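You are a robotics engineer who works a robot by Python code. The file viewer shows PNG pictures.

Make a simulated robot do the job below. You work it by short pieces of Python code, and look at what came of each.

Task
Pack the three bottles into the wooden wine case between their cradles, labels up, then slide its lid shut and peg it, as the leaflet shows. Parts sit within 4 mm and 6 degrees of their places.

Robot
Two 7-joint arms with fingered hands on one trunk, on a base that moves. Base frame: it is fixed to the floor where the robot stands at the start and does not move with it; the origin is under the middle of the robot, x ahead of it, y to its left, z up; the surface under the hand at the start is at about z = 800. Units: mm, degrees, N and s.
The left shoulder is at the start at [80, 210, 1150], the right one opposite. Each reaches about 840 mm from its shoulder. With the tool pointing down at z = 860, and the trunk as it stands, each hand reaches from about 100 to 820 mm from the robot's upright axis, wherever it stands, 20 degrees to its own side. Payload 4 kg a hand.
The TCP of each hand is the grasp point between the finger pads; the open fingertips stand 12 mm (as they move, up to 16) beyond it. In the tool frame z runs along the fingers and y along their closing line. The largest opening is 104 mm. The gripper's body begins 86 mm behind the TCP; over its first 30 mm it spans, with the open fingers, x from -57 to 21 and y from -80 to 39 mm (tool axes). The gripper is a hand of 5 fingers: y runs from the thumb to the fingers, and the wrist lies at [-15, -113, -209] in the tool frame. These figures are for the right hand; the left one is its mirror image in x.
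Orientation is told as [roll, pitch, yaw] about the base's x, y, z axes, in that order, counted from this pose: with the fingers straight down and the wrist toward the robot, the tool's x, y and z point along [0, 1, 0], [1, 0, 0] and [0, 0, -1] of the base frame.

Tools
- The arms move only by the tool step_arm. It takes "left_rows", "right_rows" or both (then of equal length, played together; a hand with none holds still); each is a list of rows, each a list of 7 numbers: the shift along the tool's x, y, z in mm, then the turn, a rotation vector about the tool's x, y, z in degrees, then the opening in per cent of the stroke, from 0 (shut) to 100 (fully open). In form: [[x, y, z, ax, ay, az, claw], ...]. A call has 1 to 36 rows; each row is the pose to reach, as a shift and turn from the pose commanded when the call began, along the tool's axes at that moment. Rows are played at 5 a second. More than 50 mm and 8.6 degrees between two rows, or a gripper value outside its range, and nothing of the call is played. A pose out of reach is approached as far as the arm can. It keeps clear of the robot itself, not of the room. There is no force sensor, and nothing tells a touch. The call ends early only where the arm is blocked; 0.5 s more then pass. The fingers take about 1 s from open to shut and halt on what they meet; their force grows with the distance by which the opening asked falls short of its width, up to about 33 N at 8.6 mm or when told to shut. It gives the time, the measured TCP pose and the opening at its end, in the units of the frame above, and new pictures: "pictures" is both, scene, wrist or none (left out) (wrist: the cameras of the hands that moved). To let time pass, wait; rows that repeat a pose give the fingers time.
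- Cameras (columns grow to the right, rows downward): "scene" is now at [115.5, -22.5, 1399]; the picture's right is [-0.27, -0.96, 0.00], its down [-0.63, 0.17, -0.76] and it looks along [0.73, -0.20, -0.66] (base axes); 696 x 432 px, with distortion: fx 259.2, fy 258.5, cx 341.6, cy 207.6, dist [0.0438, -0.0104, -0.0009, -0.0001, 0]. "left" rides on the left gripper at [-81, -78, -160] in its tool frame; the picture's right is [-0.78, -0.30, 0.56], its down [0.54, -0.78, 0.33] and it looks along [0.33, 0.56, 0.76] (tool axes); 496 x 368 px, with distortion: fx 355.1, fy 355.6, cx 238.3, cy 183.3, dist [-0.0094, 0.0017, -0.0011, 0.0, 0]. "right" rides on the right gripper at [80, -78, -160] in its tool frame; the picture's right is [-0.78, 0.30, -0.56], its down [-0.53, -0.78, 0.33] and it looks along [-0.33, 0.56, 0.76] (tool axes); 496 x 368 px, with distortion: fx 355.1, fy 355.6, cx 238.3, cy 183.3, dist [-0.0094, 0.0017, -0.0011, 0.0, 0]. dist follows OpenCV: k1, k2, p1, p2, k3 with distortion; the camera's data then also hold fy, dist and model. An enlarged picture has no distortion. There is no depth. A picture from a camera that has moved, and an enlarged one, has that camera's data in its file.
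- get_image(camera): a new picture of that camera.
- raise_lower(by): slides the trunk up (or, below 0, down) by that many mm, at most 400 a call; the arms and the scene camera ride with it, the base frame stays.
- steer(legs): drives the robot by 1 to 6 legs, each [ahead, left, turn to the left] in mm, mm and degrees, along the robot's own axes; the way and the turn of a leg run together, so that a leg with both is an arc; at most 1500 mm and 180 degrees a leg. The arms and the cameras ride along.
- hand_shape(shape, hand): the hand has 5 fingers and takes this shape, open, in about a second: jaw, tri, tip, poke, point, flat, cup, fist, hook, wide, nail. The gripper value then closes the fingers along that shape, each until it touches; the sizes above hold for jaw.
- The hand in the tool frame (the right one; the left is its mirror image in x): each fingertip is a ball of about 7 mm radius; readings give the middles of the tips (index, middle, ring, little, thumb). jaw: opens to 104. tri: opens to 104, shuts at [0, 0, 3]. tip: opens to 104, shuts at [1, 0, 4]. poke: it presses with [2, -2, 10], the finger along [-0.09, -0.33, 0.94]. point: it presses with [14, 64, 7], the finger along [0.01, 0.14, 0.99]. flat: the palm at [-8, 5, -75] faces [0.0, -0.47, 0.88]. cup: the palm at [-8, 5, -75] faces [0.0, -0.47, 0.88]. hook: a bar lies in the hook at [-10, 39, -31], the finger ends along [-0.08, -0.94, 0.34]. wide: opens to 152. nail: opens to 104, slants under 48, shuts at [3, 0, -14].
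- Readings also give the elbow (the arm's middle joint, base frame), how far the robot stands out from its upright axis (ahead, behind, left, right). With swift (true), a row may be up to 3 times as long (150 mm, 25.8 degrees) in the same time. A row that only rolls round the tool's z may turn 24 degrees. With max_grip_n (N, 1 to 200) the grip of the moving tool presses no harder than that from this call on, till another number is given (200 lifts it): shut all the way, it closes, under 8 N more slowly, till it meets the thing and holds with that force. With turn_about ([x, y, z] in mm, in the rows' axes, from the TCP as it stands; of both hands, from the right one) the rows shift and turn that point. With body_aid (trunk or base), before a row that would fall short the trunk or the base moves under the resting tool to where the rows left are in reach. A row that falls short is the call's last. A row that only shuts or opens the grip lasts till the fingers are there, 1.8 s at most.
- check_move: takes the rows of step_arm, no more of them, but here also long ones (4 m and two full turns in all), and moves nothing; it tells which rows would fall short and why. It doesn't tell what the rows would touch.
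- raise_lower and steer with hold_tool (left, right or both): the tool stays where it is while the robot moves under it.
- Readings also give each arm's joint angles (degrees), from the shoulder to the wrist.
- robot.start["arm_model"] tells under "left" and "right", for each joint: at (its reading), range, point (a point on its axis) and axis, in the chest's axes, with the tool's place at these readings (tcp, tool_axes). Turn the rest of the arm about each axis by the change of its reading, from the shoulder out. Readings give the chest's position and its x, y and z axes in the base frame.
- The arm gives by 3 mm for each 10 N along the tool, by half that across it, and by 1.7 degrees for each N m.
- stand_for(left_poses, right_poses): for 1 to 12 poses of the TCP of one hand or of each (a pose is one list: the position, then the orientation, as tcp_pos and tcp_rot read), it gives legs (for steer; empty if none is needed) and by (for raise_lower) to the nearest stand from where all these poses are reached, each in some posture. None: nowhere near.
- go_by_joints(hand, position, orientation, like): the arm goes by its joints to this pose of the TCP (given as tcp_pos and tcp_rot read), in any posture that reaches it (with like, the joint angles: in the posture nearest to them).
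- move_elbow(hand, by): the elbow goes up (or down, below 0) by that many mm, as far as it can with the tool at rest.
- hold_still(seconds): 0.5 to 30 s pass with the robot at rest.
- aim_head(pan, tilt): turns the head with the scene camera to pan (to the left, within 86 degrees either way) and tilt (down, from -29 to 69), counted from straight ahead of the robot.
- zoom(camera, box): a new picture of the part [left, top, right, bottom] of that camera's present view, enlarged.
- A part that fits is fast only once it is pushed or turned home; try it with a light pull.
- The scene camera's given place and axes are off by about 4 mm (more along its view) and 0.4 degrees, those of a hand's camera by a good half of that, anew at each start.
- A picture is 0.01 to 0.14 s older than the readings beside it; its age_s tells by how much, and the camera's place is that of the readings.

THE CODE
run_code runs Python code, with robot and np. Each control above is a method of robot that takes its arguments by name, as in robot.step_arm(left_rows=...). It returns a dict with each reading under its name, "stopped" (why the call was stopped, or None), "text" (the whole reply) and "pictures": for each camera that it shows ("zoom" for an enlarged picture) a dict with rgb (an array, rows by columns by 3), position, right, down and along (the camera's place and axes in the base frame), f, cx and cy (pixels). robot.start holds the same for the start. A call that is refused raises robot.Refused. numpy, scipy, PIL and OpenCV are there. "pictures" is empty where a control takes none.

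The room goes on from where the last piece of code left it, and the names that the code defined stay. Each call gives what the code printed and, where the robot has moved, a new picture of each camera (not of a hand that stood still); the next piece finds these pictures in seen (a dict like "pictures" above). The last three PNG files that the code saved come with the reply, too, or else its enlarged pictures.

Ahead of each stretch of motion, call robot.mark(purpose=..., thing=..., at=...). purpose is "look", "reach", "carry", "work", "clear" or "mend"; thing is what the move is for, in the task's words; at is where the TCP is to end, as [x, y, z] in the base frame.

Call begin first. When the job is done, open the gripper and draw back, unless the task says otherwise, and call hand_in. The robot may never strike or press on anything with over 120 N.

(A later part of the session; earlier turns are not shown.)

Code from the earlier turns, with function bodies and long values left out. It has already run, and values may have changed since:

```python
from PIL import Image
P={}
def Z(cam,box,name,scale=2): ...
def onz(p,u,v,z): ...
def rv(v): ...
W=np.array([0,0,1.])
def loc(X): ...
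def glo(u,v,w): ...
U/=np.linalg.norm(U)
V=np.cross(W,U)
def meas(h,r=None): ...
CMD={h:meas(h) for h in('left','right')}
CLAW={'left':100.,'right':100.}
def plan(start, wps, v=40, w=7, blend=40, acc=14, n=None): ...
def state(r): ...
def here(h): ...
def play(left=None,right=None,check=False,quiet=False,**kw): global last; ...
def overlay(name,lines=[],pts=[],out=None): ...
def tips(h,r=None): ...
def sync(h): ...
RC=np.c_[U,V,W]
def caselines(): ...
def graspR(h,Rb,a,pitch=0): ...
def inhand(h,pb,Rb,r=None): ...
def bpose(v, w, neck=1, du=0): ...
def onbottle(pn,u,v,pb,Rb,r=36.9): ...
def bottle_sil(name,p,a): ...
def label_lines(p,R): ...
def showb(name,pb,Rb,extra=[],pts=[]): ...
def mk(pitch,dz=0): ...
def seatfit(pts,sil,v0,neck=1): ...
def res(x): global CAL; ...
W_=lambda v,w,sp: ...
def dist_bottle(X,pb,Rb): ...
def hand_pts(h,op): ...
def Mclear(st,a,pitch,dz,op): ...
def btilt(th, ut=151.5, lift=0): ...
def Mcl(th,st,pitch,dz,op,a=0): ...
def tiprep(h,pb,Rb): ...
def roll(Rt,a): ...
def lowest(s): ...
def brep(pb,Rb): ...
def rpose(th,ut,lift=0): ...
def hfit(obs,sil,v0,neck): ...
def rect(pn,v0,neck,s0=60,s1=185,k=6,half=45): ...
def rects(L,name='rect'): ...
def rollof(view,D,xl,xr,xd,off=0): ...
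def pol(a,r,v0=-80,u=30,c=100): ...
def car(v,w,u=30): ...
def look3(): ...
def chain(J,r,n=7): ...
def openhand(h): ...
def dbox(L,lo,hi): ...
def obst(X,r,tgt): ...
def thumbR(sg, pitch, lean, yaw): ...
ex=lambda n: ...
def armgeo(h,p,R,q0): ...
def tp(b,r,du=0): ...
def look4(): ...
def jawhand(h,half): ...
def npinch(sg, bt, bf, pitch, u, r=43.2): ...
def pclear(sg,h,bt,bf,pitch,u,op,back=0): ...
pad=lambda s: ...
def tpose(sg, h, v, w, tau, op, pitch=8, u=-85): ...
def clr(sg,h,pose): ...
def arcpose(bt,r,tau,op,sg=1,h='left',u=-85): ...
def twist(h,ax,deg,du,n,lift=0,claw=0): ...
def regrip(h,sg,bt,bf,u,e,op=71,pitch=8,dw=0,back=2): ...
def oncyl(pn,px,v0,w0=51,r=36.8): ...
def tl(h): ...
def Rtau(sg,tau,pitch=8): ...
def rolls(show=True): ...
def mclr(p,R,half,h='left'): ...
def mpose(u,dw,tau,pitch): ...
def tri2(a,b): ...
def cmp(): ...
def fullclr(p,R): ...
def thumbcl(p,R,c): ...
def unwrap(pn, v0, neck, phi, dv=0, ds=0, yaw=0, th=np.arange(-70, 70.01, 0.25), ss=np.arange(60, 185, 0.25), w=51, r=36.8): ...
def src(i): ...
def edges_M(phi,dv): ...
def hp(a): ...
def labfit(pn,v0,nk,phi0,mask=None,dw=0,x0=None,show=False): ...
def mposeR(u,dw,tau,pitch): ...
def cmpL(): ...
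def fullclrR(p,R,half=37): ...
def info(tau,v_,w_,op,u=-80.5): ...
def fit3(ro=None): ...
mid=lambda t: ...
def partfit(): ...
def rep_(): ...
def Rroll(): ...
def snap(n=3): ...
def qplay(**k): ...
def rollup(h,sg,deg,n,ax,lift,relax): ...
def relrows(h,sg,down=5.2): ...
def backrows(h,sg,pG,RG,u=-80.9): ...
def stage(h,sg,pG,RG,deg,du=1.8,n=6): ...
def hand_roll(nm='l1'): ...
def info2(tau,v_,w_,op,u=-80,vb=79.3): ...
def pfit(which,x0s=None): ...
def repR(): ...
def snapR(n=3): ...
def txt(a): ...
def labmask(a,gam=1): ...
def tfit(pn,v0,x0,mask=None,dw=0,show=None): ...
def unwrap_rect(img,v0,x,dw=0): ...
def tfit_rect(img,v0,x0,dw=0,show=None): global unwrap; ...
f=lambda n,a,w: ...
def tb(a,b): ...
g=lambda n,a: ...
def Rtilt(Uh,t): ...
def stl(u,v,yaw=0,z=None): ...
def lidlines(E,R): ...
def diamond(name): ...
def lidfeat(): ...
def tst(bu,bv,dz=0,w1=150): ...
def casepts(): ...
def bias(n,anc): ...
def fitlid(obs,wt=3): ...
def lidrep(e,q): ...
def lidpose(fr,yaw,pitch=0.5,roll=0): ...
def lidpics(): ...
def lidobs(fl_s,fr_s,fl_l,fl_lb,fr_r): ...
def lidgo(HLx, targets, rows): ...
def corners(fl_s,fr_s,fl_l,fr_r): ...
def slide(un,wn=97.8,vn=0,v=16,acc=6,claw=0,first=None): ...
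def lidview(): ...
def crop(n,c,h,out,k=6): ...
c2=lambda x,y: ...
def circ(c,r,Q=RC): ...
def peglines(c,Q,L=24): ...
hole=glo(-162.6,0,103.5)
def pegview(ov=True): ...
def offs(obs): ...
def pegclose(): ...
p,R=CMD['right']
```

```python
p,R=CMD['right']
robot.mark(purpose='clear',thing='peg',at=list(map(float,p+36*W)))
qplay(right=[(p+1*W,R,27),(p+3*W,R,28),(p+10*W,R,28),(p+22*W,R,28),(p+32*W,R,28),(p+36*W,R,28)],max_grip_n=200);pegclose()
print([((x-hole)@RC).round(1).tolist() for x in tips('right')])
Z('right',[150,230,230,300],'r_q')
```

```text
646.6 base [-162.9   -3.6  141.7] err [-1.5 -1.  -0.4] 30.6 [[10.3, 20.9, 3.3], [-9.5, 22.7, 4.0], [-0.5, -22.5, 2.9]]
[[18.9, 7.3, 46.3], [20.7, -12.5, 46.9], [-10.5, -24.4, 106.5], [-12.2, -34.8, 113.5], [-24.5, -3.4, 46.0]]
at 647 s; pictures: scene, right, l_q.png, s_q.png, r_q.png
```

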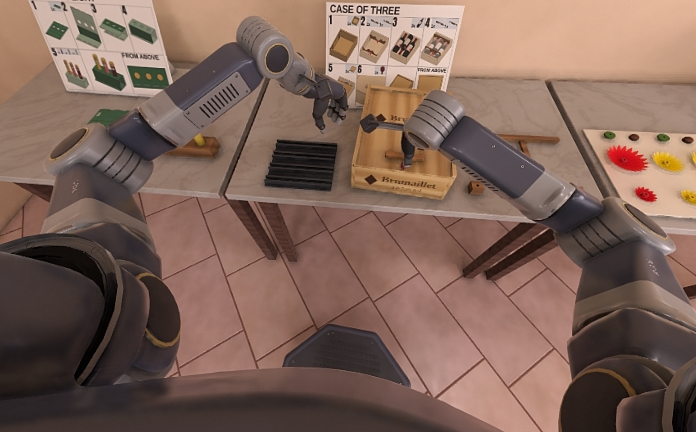

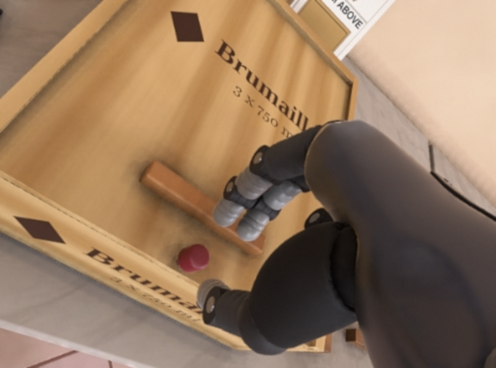

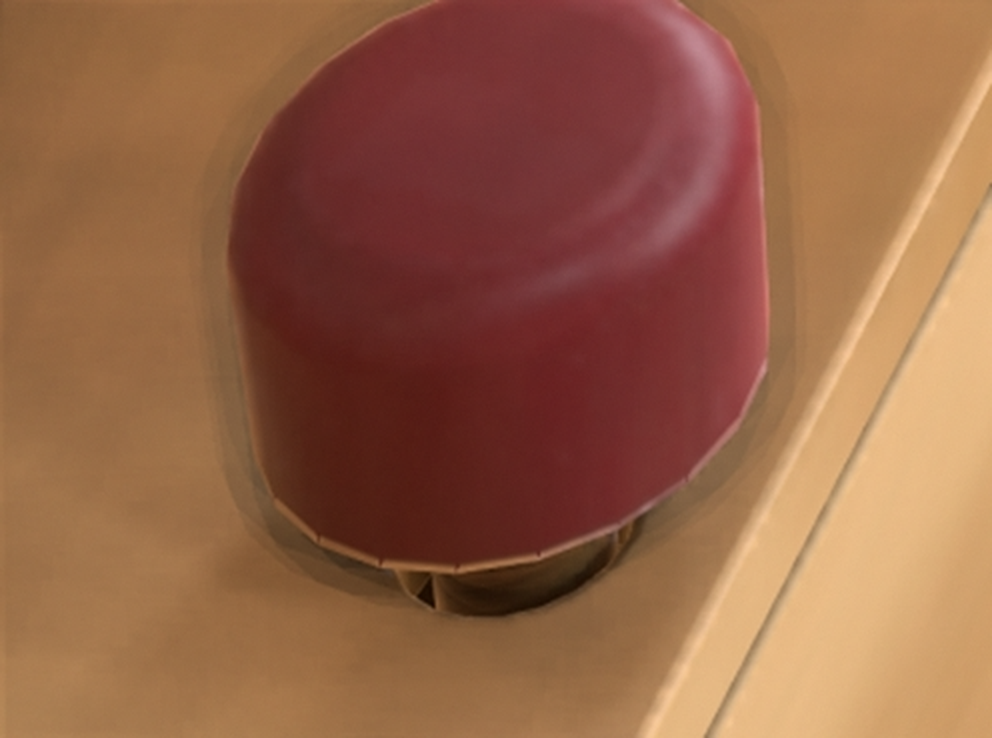

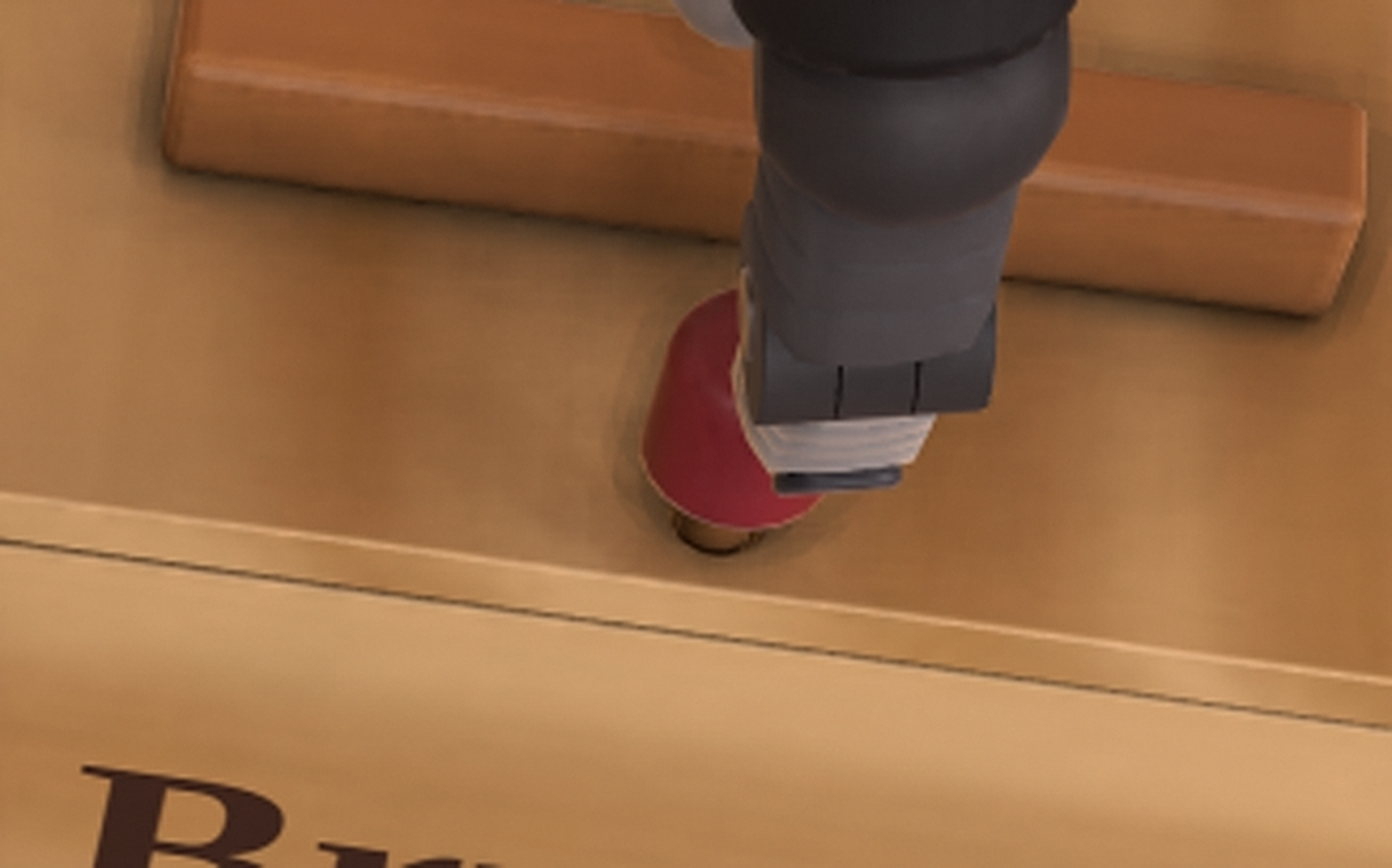

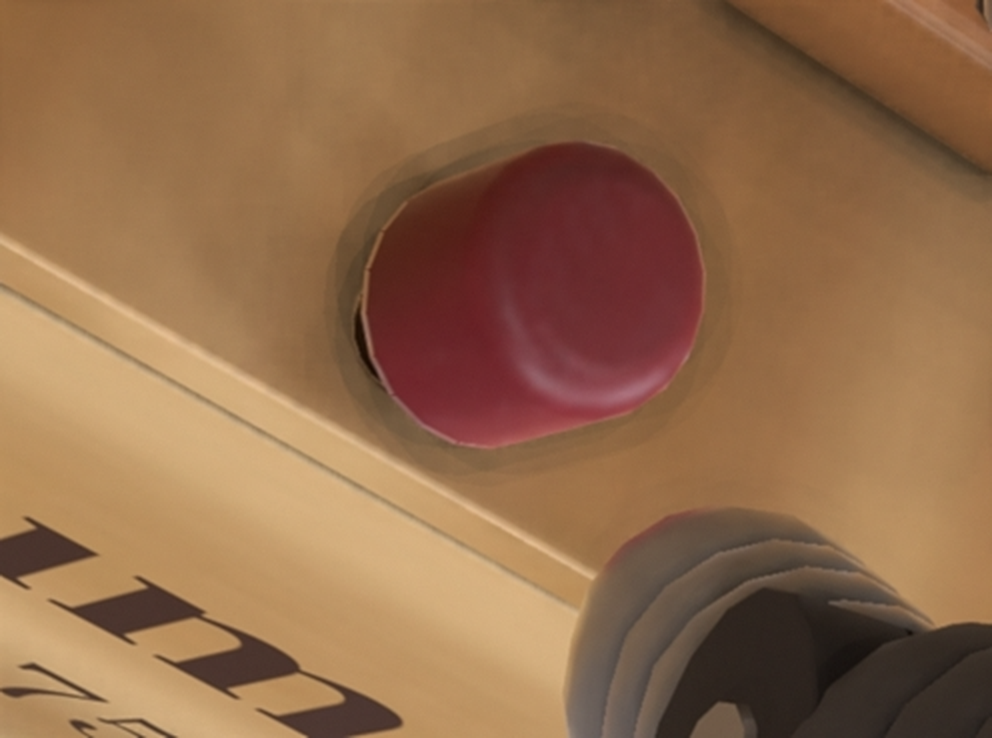

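```python
KT=hole+RC@[1.0,-2.4,23]
robot.mark(purpose='reach',thing='peg: top of its knob',at=list(map(float,KT+10*W)))
r=robot.hand_shape(shape='poke',hand='right');last=r;CLAW['right']=100
print(r['text'])
Z('left',[400,0,496,80],'l_q')
```

```text
time: 648.2
left_tcp_pos: [614.7, 38.0, 1001.2]
left_tcp_rot: [0.0, -0.4, -47.1]
left_width: 29.3
left_shape: jaw
left_fingertips: [[-5.9, 21.5, 3.1], [11.2, 22.0, 4.4], [26.7, 22.7, 0.2], [42.2, 25.1, -12.2], [-0.1, -23.5, 3.0]]
left_joint angles: [38.8, 77.2, -72.9, 84.0, 70.8, -68.0, 6.6]
left_elbow: [388.9, 373.7, 1128.4]
right_tcp_pos: [545.5, -145.8, 953.5]
right_tcp_rot: [-3.5, -1.8, -13.0]
right_width: 0.0
right_shape: poke
right_fingertips: [[1.6, 3.2, 4.0], [-8.8, -3.3, -44.9], [-24.7, -7.6, -49.0], [-38.0, -8.3, -57.1], [11.7, 0.1, -36.9]]
right_joint angles: [23.5, 67.1, -75.4, 93.0, 31.1, -88.4, 58.9]
right_elbow: [260.4, -359.7, 1082.4]
trunk travel left (down, up): [-577.0, 263.0]
robot x, y, heading: [14.1, 38.3, -11.9]
stands out: [655.0, 270.0, 483.0, 407.0]
chest position: [16.7, 40.1, 1200.1]
chest axes: [[0.977, -0.213, -0.0031], [0.213, 0.9771, -0.0003], [0.0031, -0.0003, 1.0]]
head pan, tilt: [10.0, 57.9]
at 648 s; pictures: scene, right, l_q.png
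```

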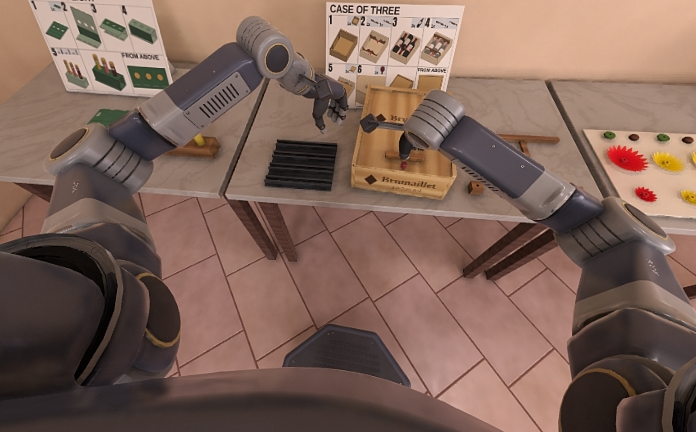

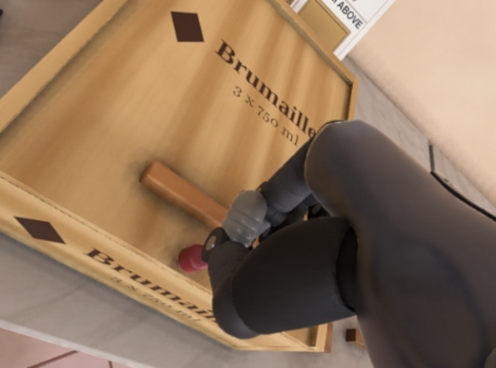

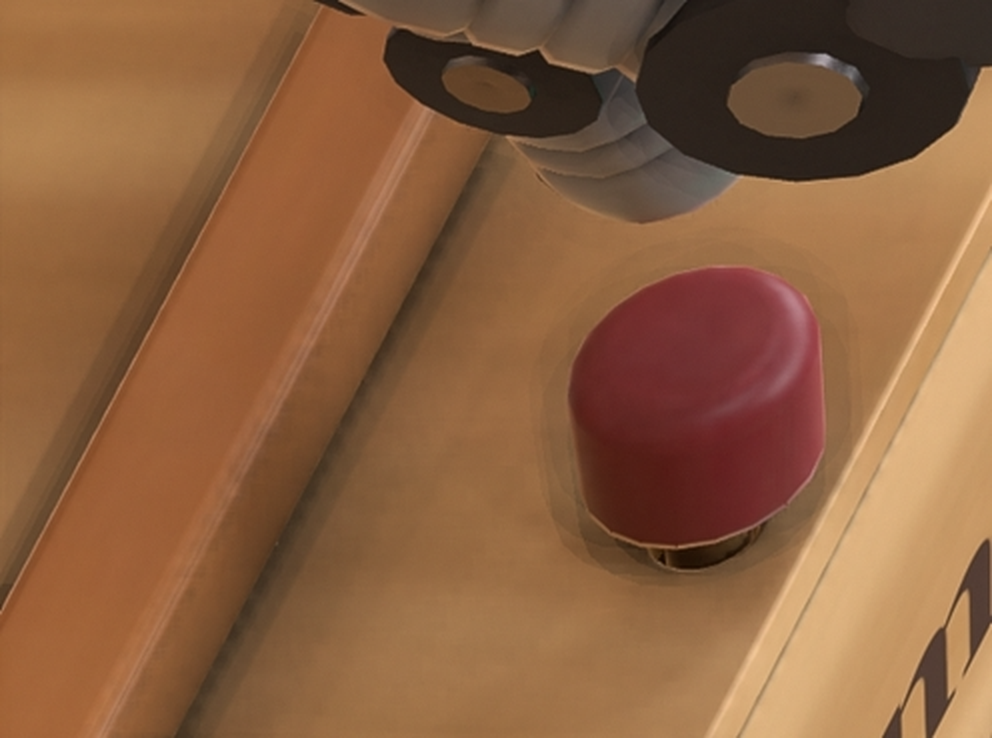

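```python
sync('right');Rpk=rv(3*U)@Rtilt(U,14);ft=np.array(last['right_fingertips'][0])
pk=KT+(7.3+3.5)*W-Rpk@ft
seq=plan(here('right'),[(pk,Rpk,100)],v=8,w=4,acc=5);print(len(seq))
qplay(right=seq)
def pokeview():
    print(last['time'],'tip rel knob',((tips('right')[0]-KT)@RC).round(1),'err',((meas('right')[0]-CMD['right'][0])@RC).round(1),np.array(last['right_fingertips'])[0])
    Z('left',[430,10,496,76],'l_q');Z('scene',[392,150,416,174],'s_q')
    for n in('l_q','s_q'): overlay(n,[],[tips('right')[0],KT])
pokeview()
```

```text
5
649.7 tip rel knob [-2.7  0.6 15.3] err [1.  0.1 3.1] [2.2 0.  1.8]
at 650 s; pictures: scene, right, l_q.png, s_q.png
```

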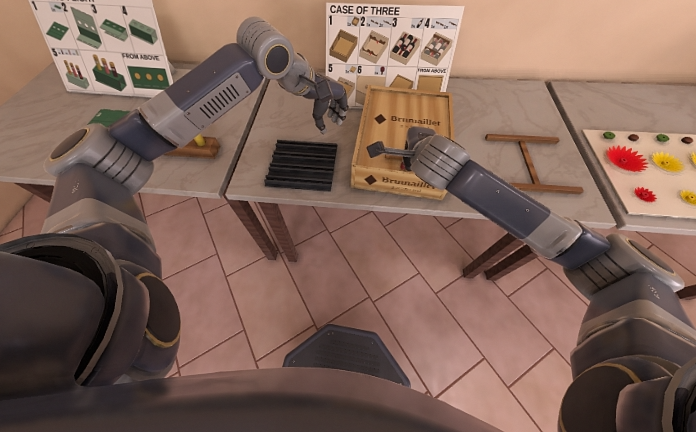

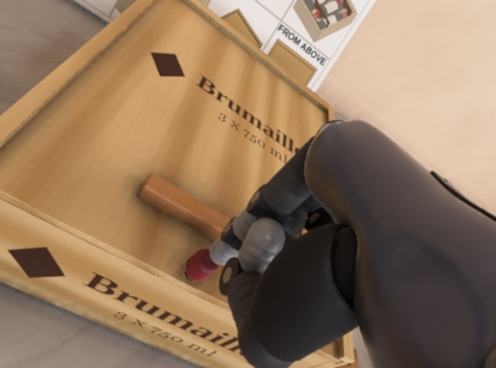

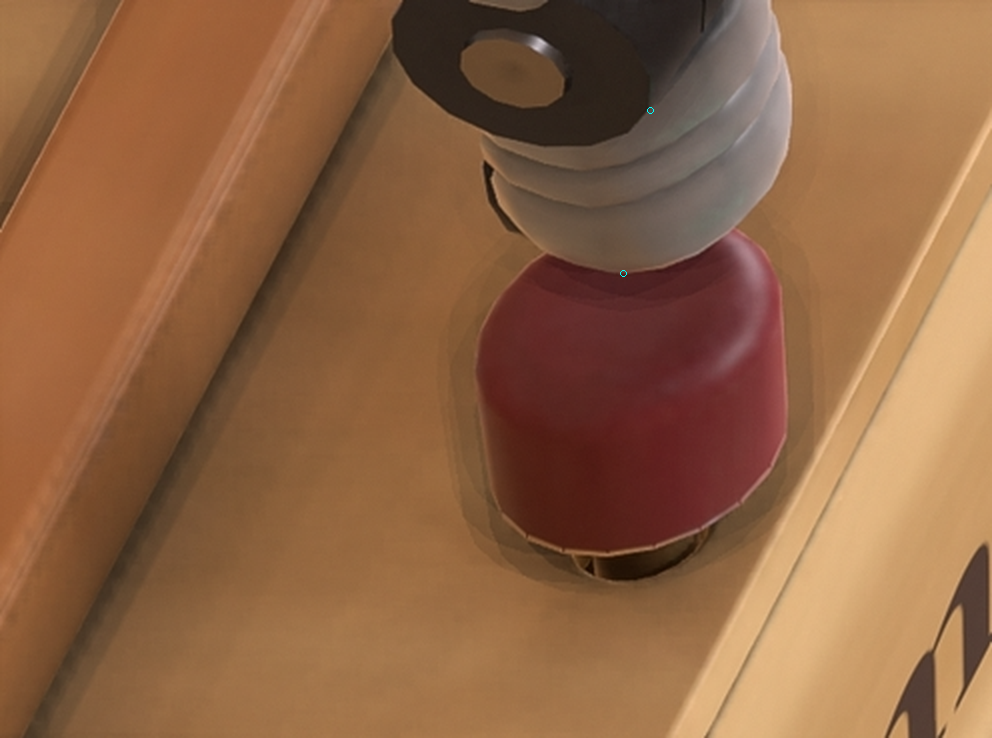

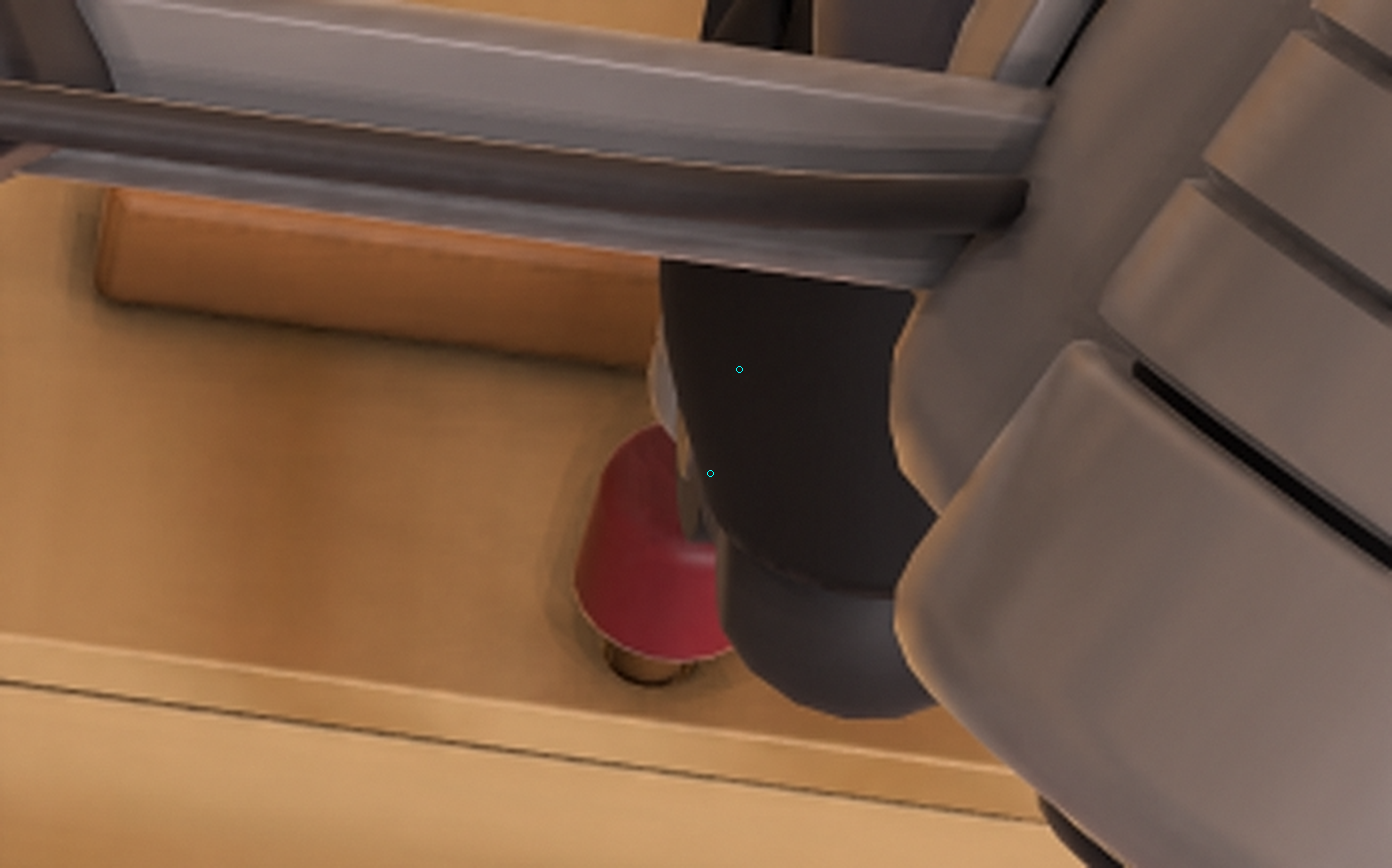

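```python
p,R=CMD['right'];dd_=2.0*U+.9*V
robot.mark(purpose='work',thing='peg: press it home',at=list(map(float,p+dd_-19*W)))
qplay(right=[(p+dd_-h*W,R,100) for h in (4,8,11,14,17,19)]);pokeview()
```

```text
651.3 tip rel knob [0.7 1.6 0.1] err [2.3 0.2 6.9] [2.2 0.  1.8]
at 651 s; pictures: scene, right, l_q.png, s_q.png
```

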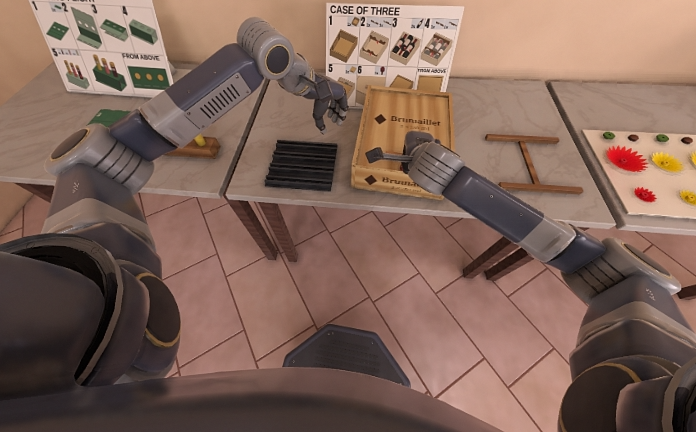

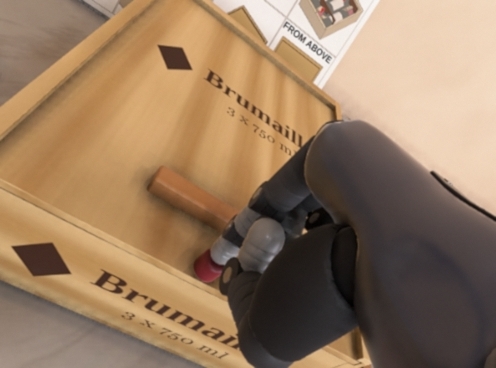

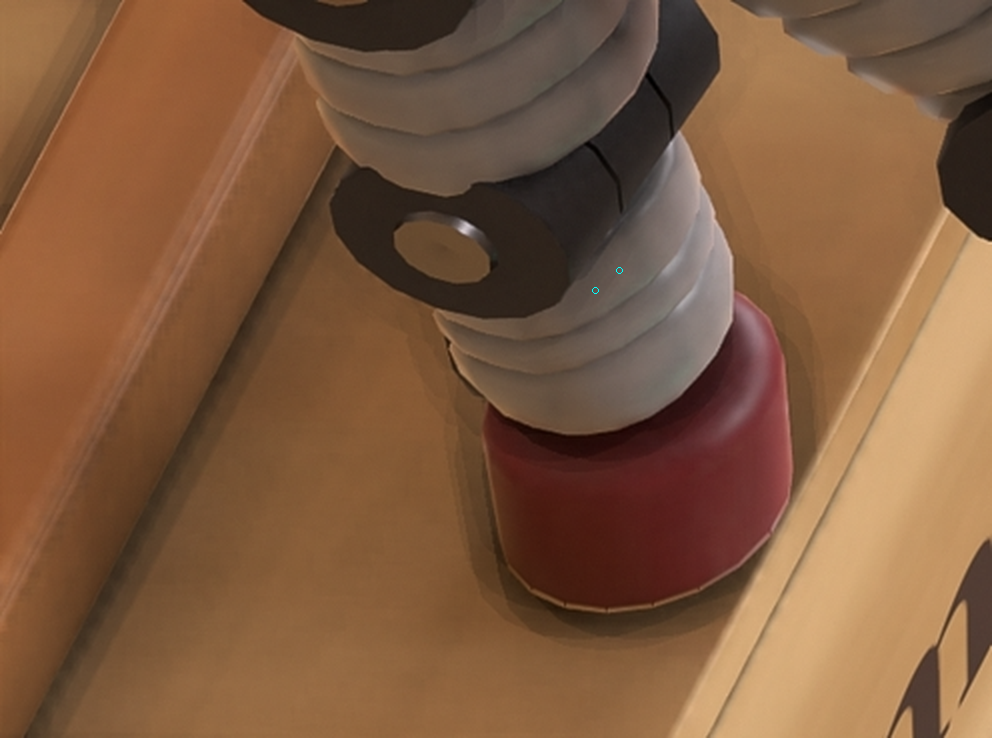

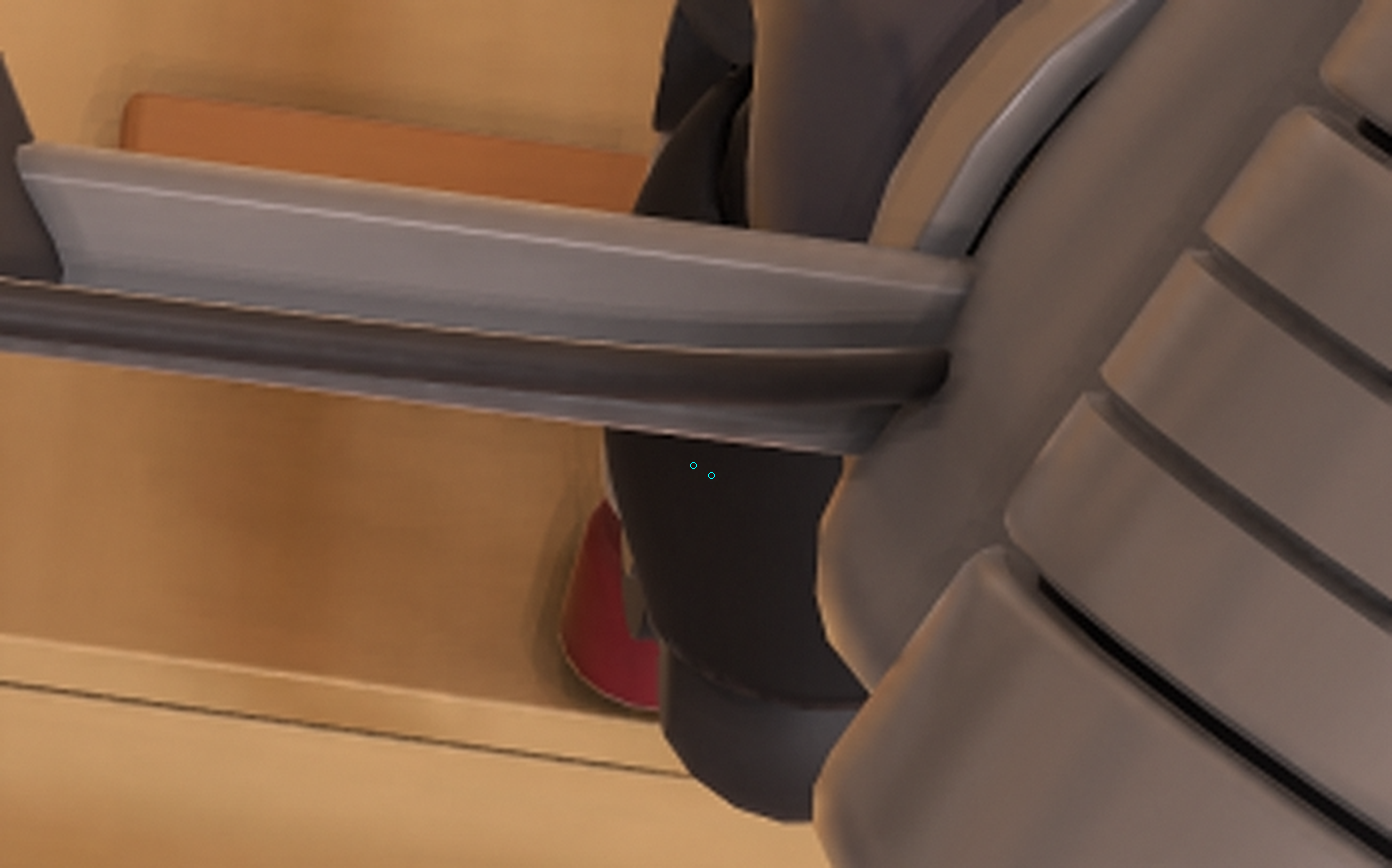

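```python
p,R=CMD['right']
qplay(right=[(p-1.2*U*min(1,h/4)-h*W,R,100) for h in (2,4,6)]);pokeview()
```

```text
652.5 tip rel knob [ 0.4  3.1 -3.4] err [ 2.3  1.5 10. ] [2.3 0.7 2.6]
at 652 s; pictures: scene, l_q.png, s_q.png
```

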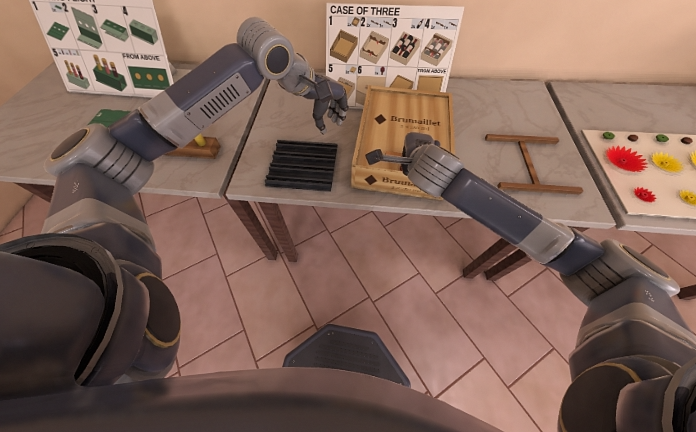

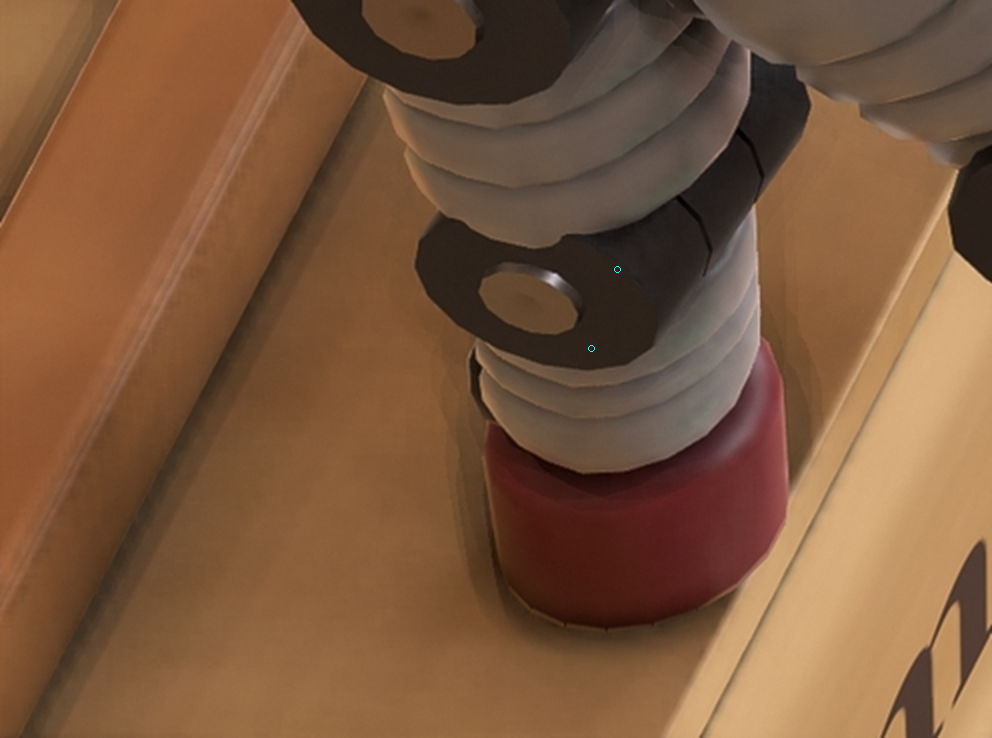

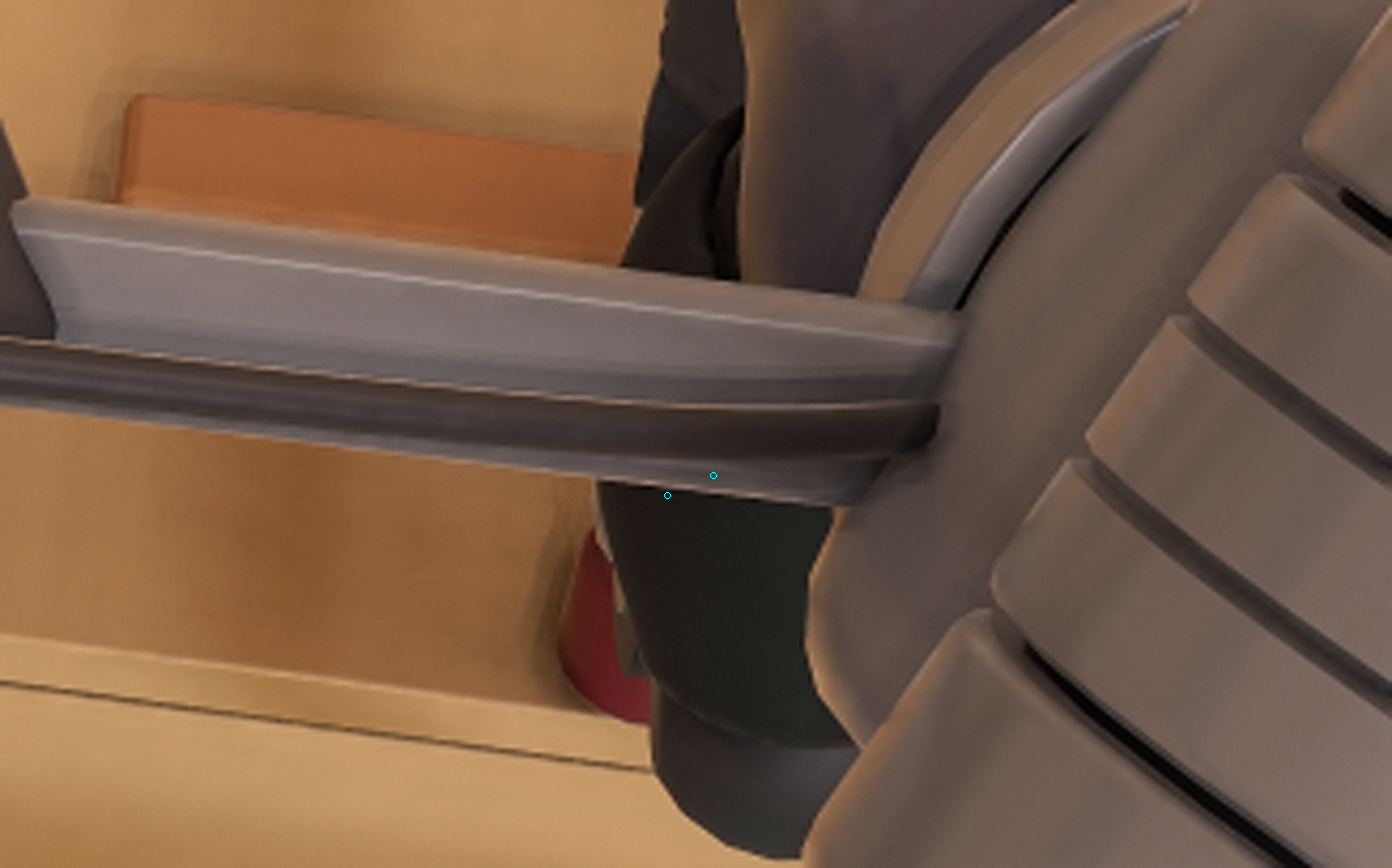

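```python
hc=onz('l_p',638,533,904.0);print(loc(hc))
Z('left',[450,40,486,76],'l_q');overlay('l_q',[circ(hc,8),circ(hc+2*W,8)[2:12]],[])
Z('right',[180,240,240,295],'r_q')
```

```text
[-161.58   -2.51  103.5 ]
at 652 s; pictures: l_q.png, r_q.png
```

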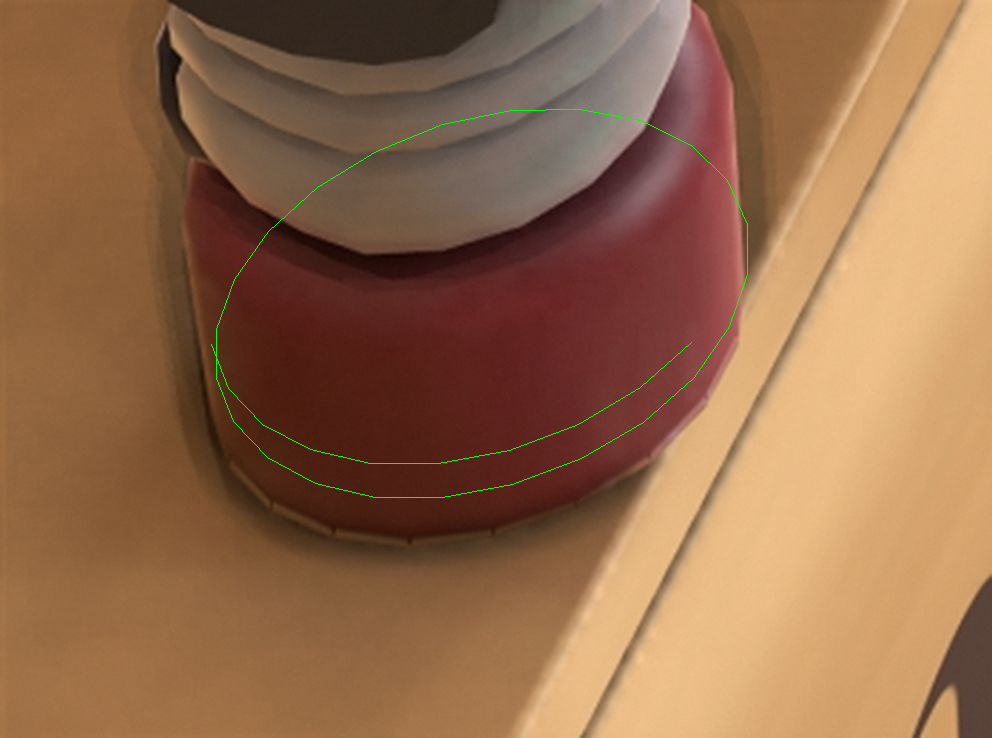

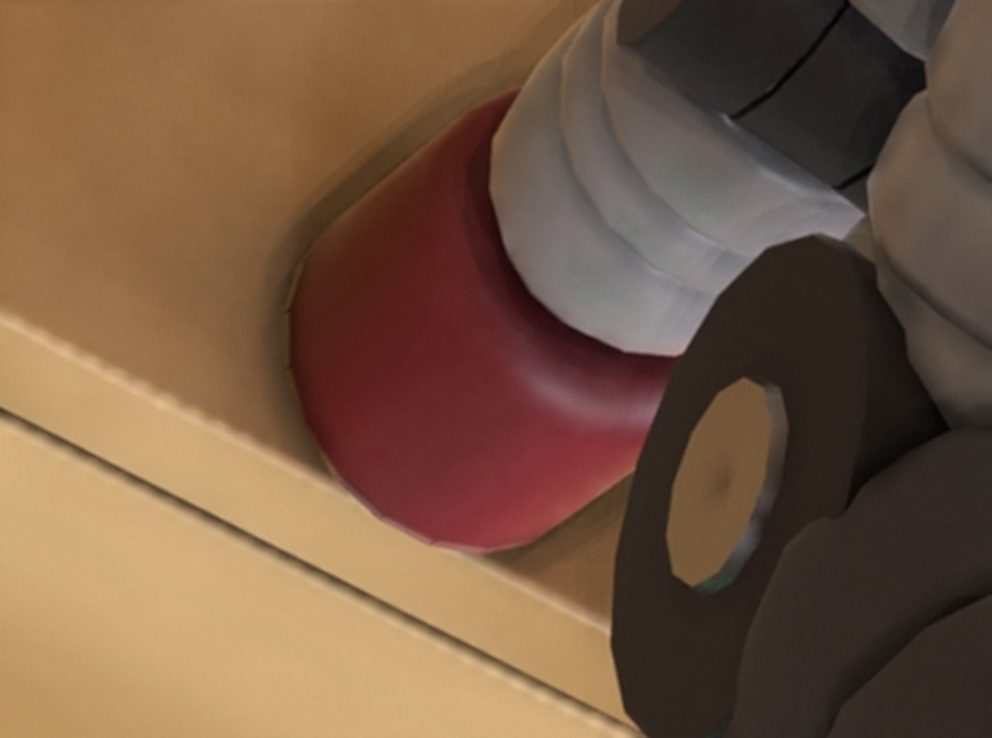

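```python
Image.open('l_q.png').save('l0.png');A0=P['l_q']['rgb'].copy()
p,R=CMD['right']
qplay(right=[(p-.7*V-h*W,R,100) for h in (1.8,3.4)])
print(last['time'],'tip rel knob',((tips('right')[0]-KT)@RC).round(1),'err',((meas('right')[0]-CMD['right'][0])@RC).round(1))
Z('left',[450,40,486,76],'l_q');A1=P['l_q']['rgb']
Image.fromarray(np.hstack([A0,A1])).resize((1984,736),Image.LANCZOS).save('a.png')
```

```text
653.4 tip rel knob [ 1.8  1.5 -3.3] err [ 1.2  0.6 13.9]
at 653 s; pictures: scene, l0.png, l_q.png, a.png
```

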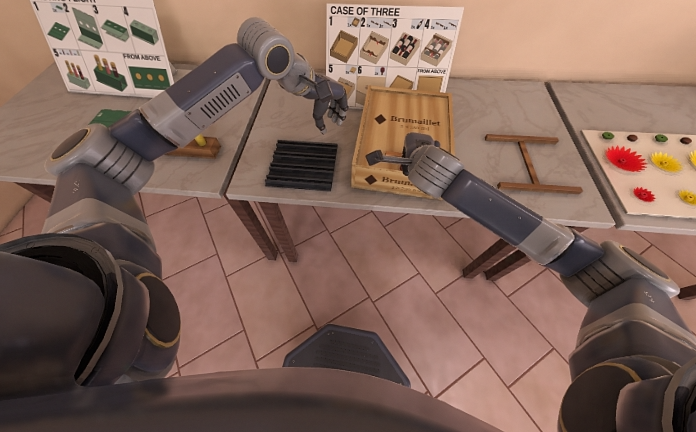

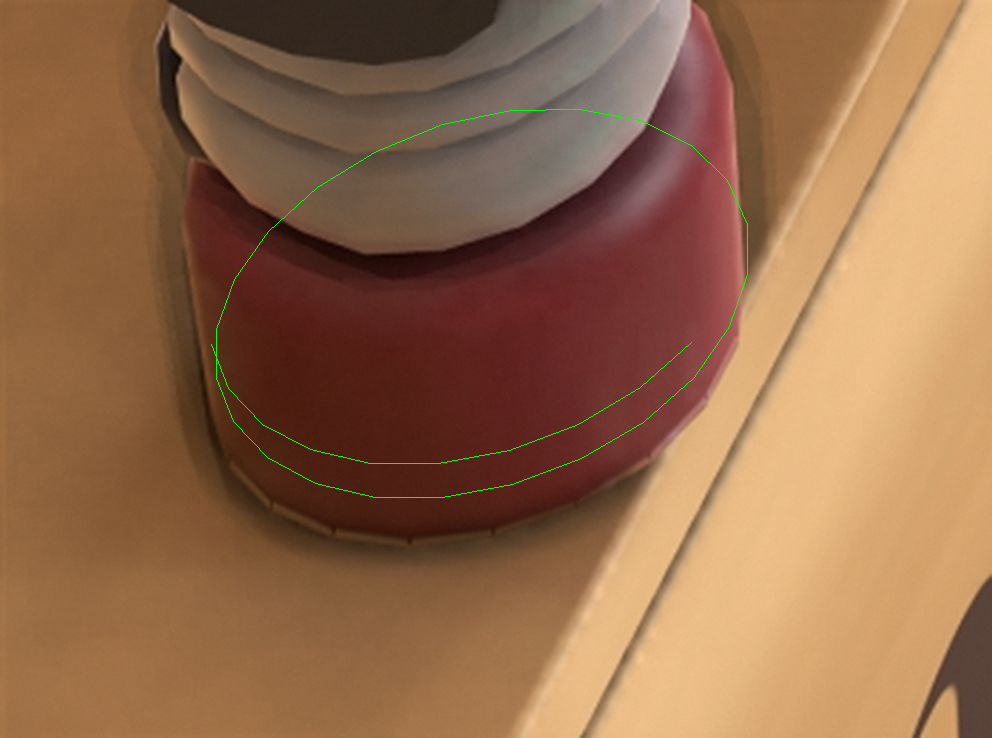

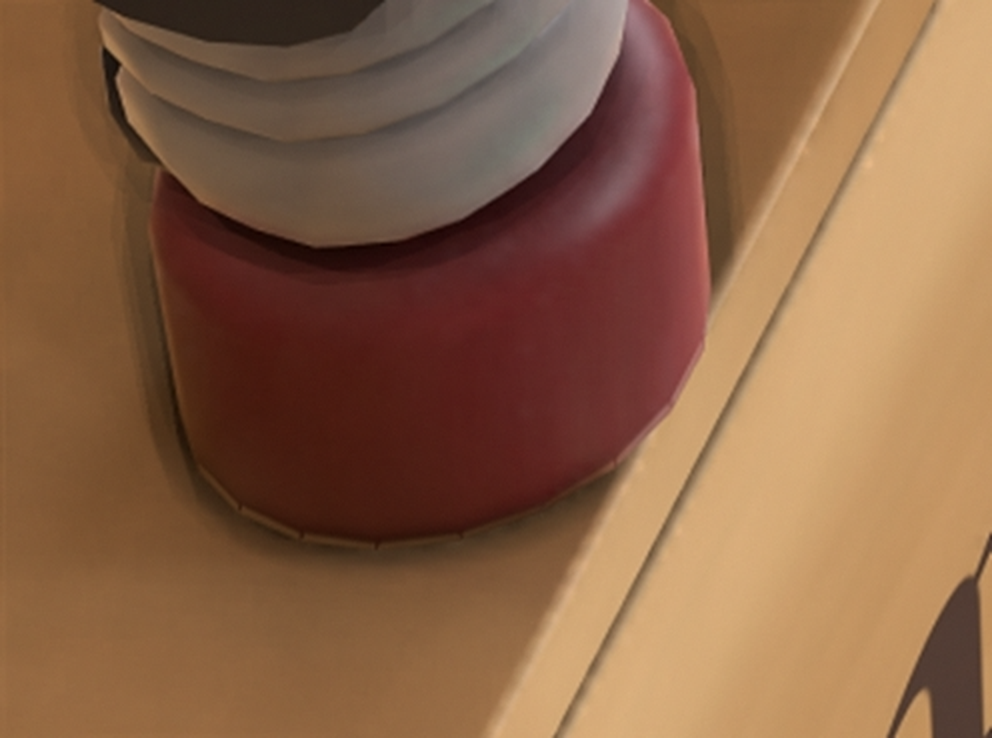

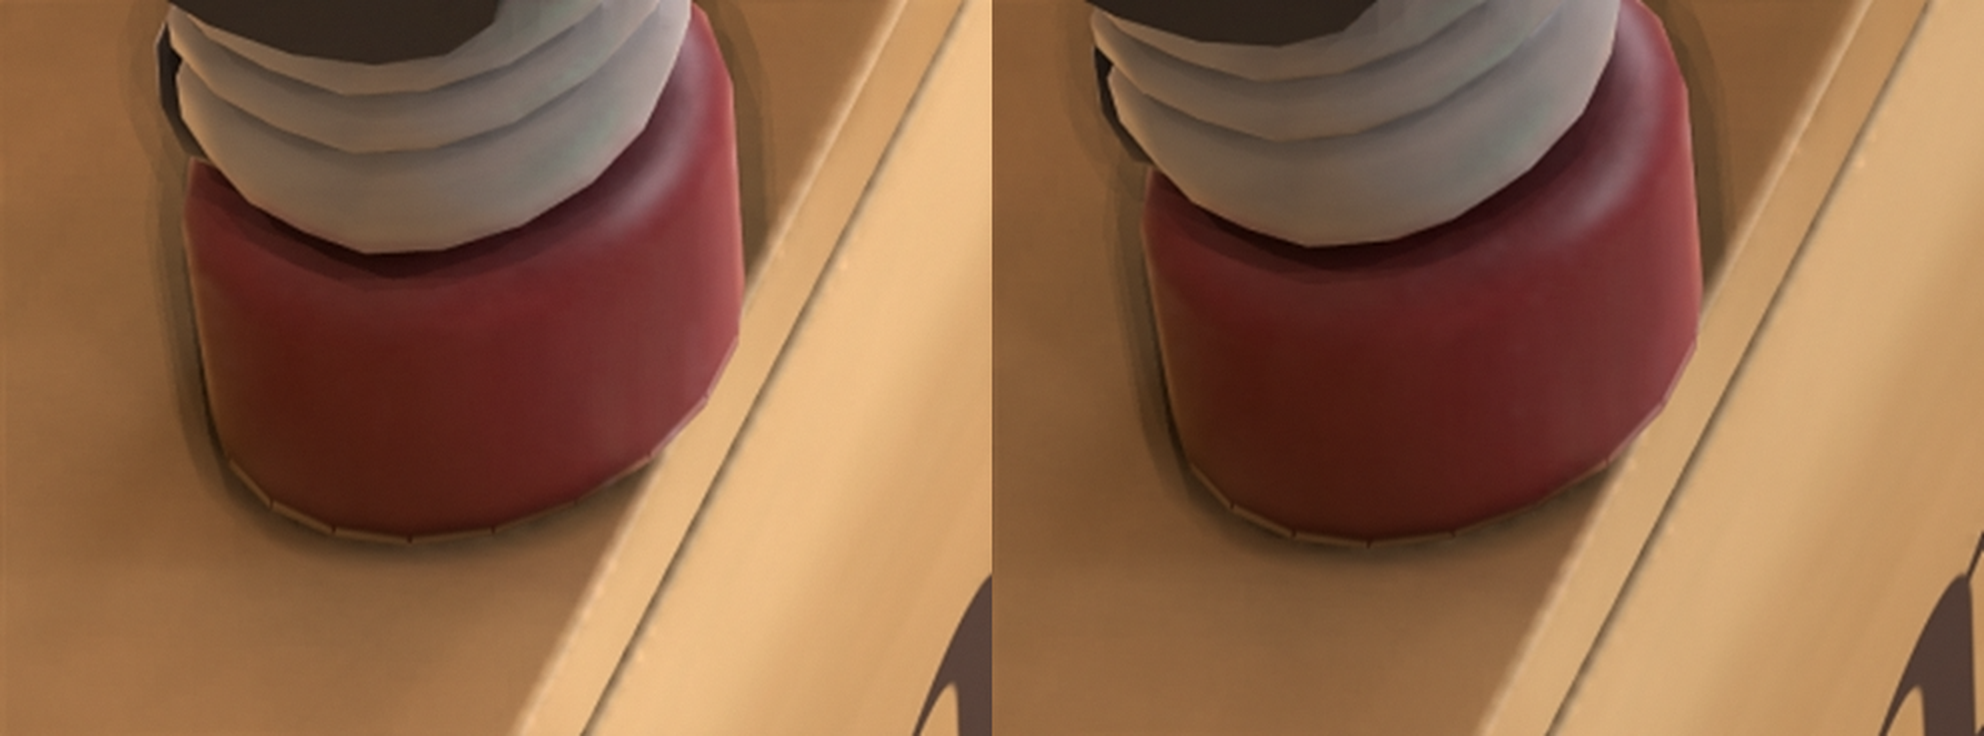

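```python
p,R=CMD['right'];tr=glo(-270,-190,215);tl_=glo(-240,290,215)
robot.mark(purpose='clear',thing='pegged wine case',at=list(map(float,tr)))
sr=plan(here('right'),[(p+34*W,R,100,12),(p+80*W-20*U-25*V,R,100),(tr,Rtilt(U,10),100)],v=34,w=6,blend=22,acc=8)
sl=[here('left')]*2+plan(here('left'),[(tl_,rv(-15*W)@Rtilt(U,8),100)],v=22,w=4,acc=6)
r=play(left=sl,right=sr,check=True)
if 'every row' in r['text']:
    qplay(left=sl,right=sr)
    r=robot.hand_shape(shape='jaw',hand='right');last=r;state(r)
Z('scene',[345,80,465,205],'s_c');overlay('s_c',caselines()[:2],[])
Z('scene',[392,158,416,180],'s_q');Z('scene',[0,0,696,432],'s_a')
```

```text
12 rows; every row is in reach
left fingertips at the last pose, as now bent (base frame): [[554.0, 141.0, 1014.0], [562.0, 156.0, 1014.0], [570.0, 170.0, 1018.0], [578.0, 183.0, 1030.0], [518.0, 167.0, 1009.0]]
right fingertips at the last pose, as now bent (base frame): [[405.0, -303.0, 1014.0], [388.0, -311.0, 1063.0], [381.0, -325.0, 1070.0], [375.0, -336.0, 1076.0], [394.0, -296.0, 1057.0]]
left p [ 537.8  156.4 1014.8] loc [-239.6   290.12  214.3 ] rpy [0.0, -7.8, -28.1] w 97.2 | err [ 0.42  0.03 -0.7 ] [0.09, 0.18, -0.2] 
   q [69.3, 69.1, -75.2, 116.5, 57.5, -71.0, 25.7] elb [274.7, 473.7, 1090.8]
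right p [ 404.5 -305.9 1016.6] loc [-266.29 -190.27  216.1 ] rpy [-0.1, -10.0, -12.8] w 97.3 | err [ 3.55 -1.09  1.1 ] [-0.1, 0.02, 0.09] 
   q [74.5, 63.5, -75.2, 127.0, 43.5, -81.5, 40.5] elb [42.8, -446.3, 1062.7]
t 657.8 stopped None chest [16.6, 40.3, 1201.0]
at 660 s; pictures: scene, right, left, s_c.png, s_q.png, s_a.png
```

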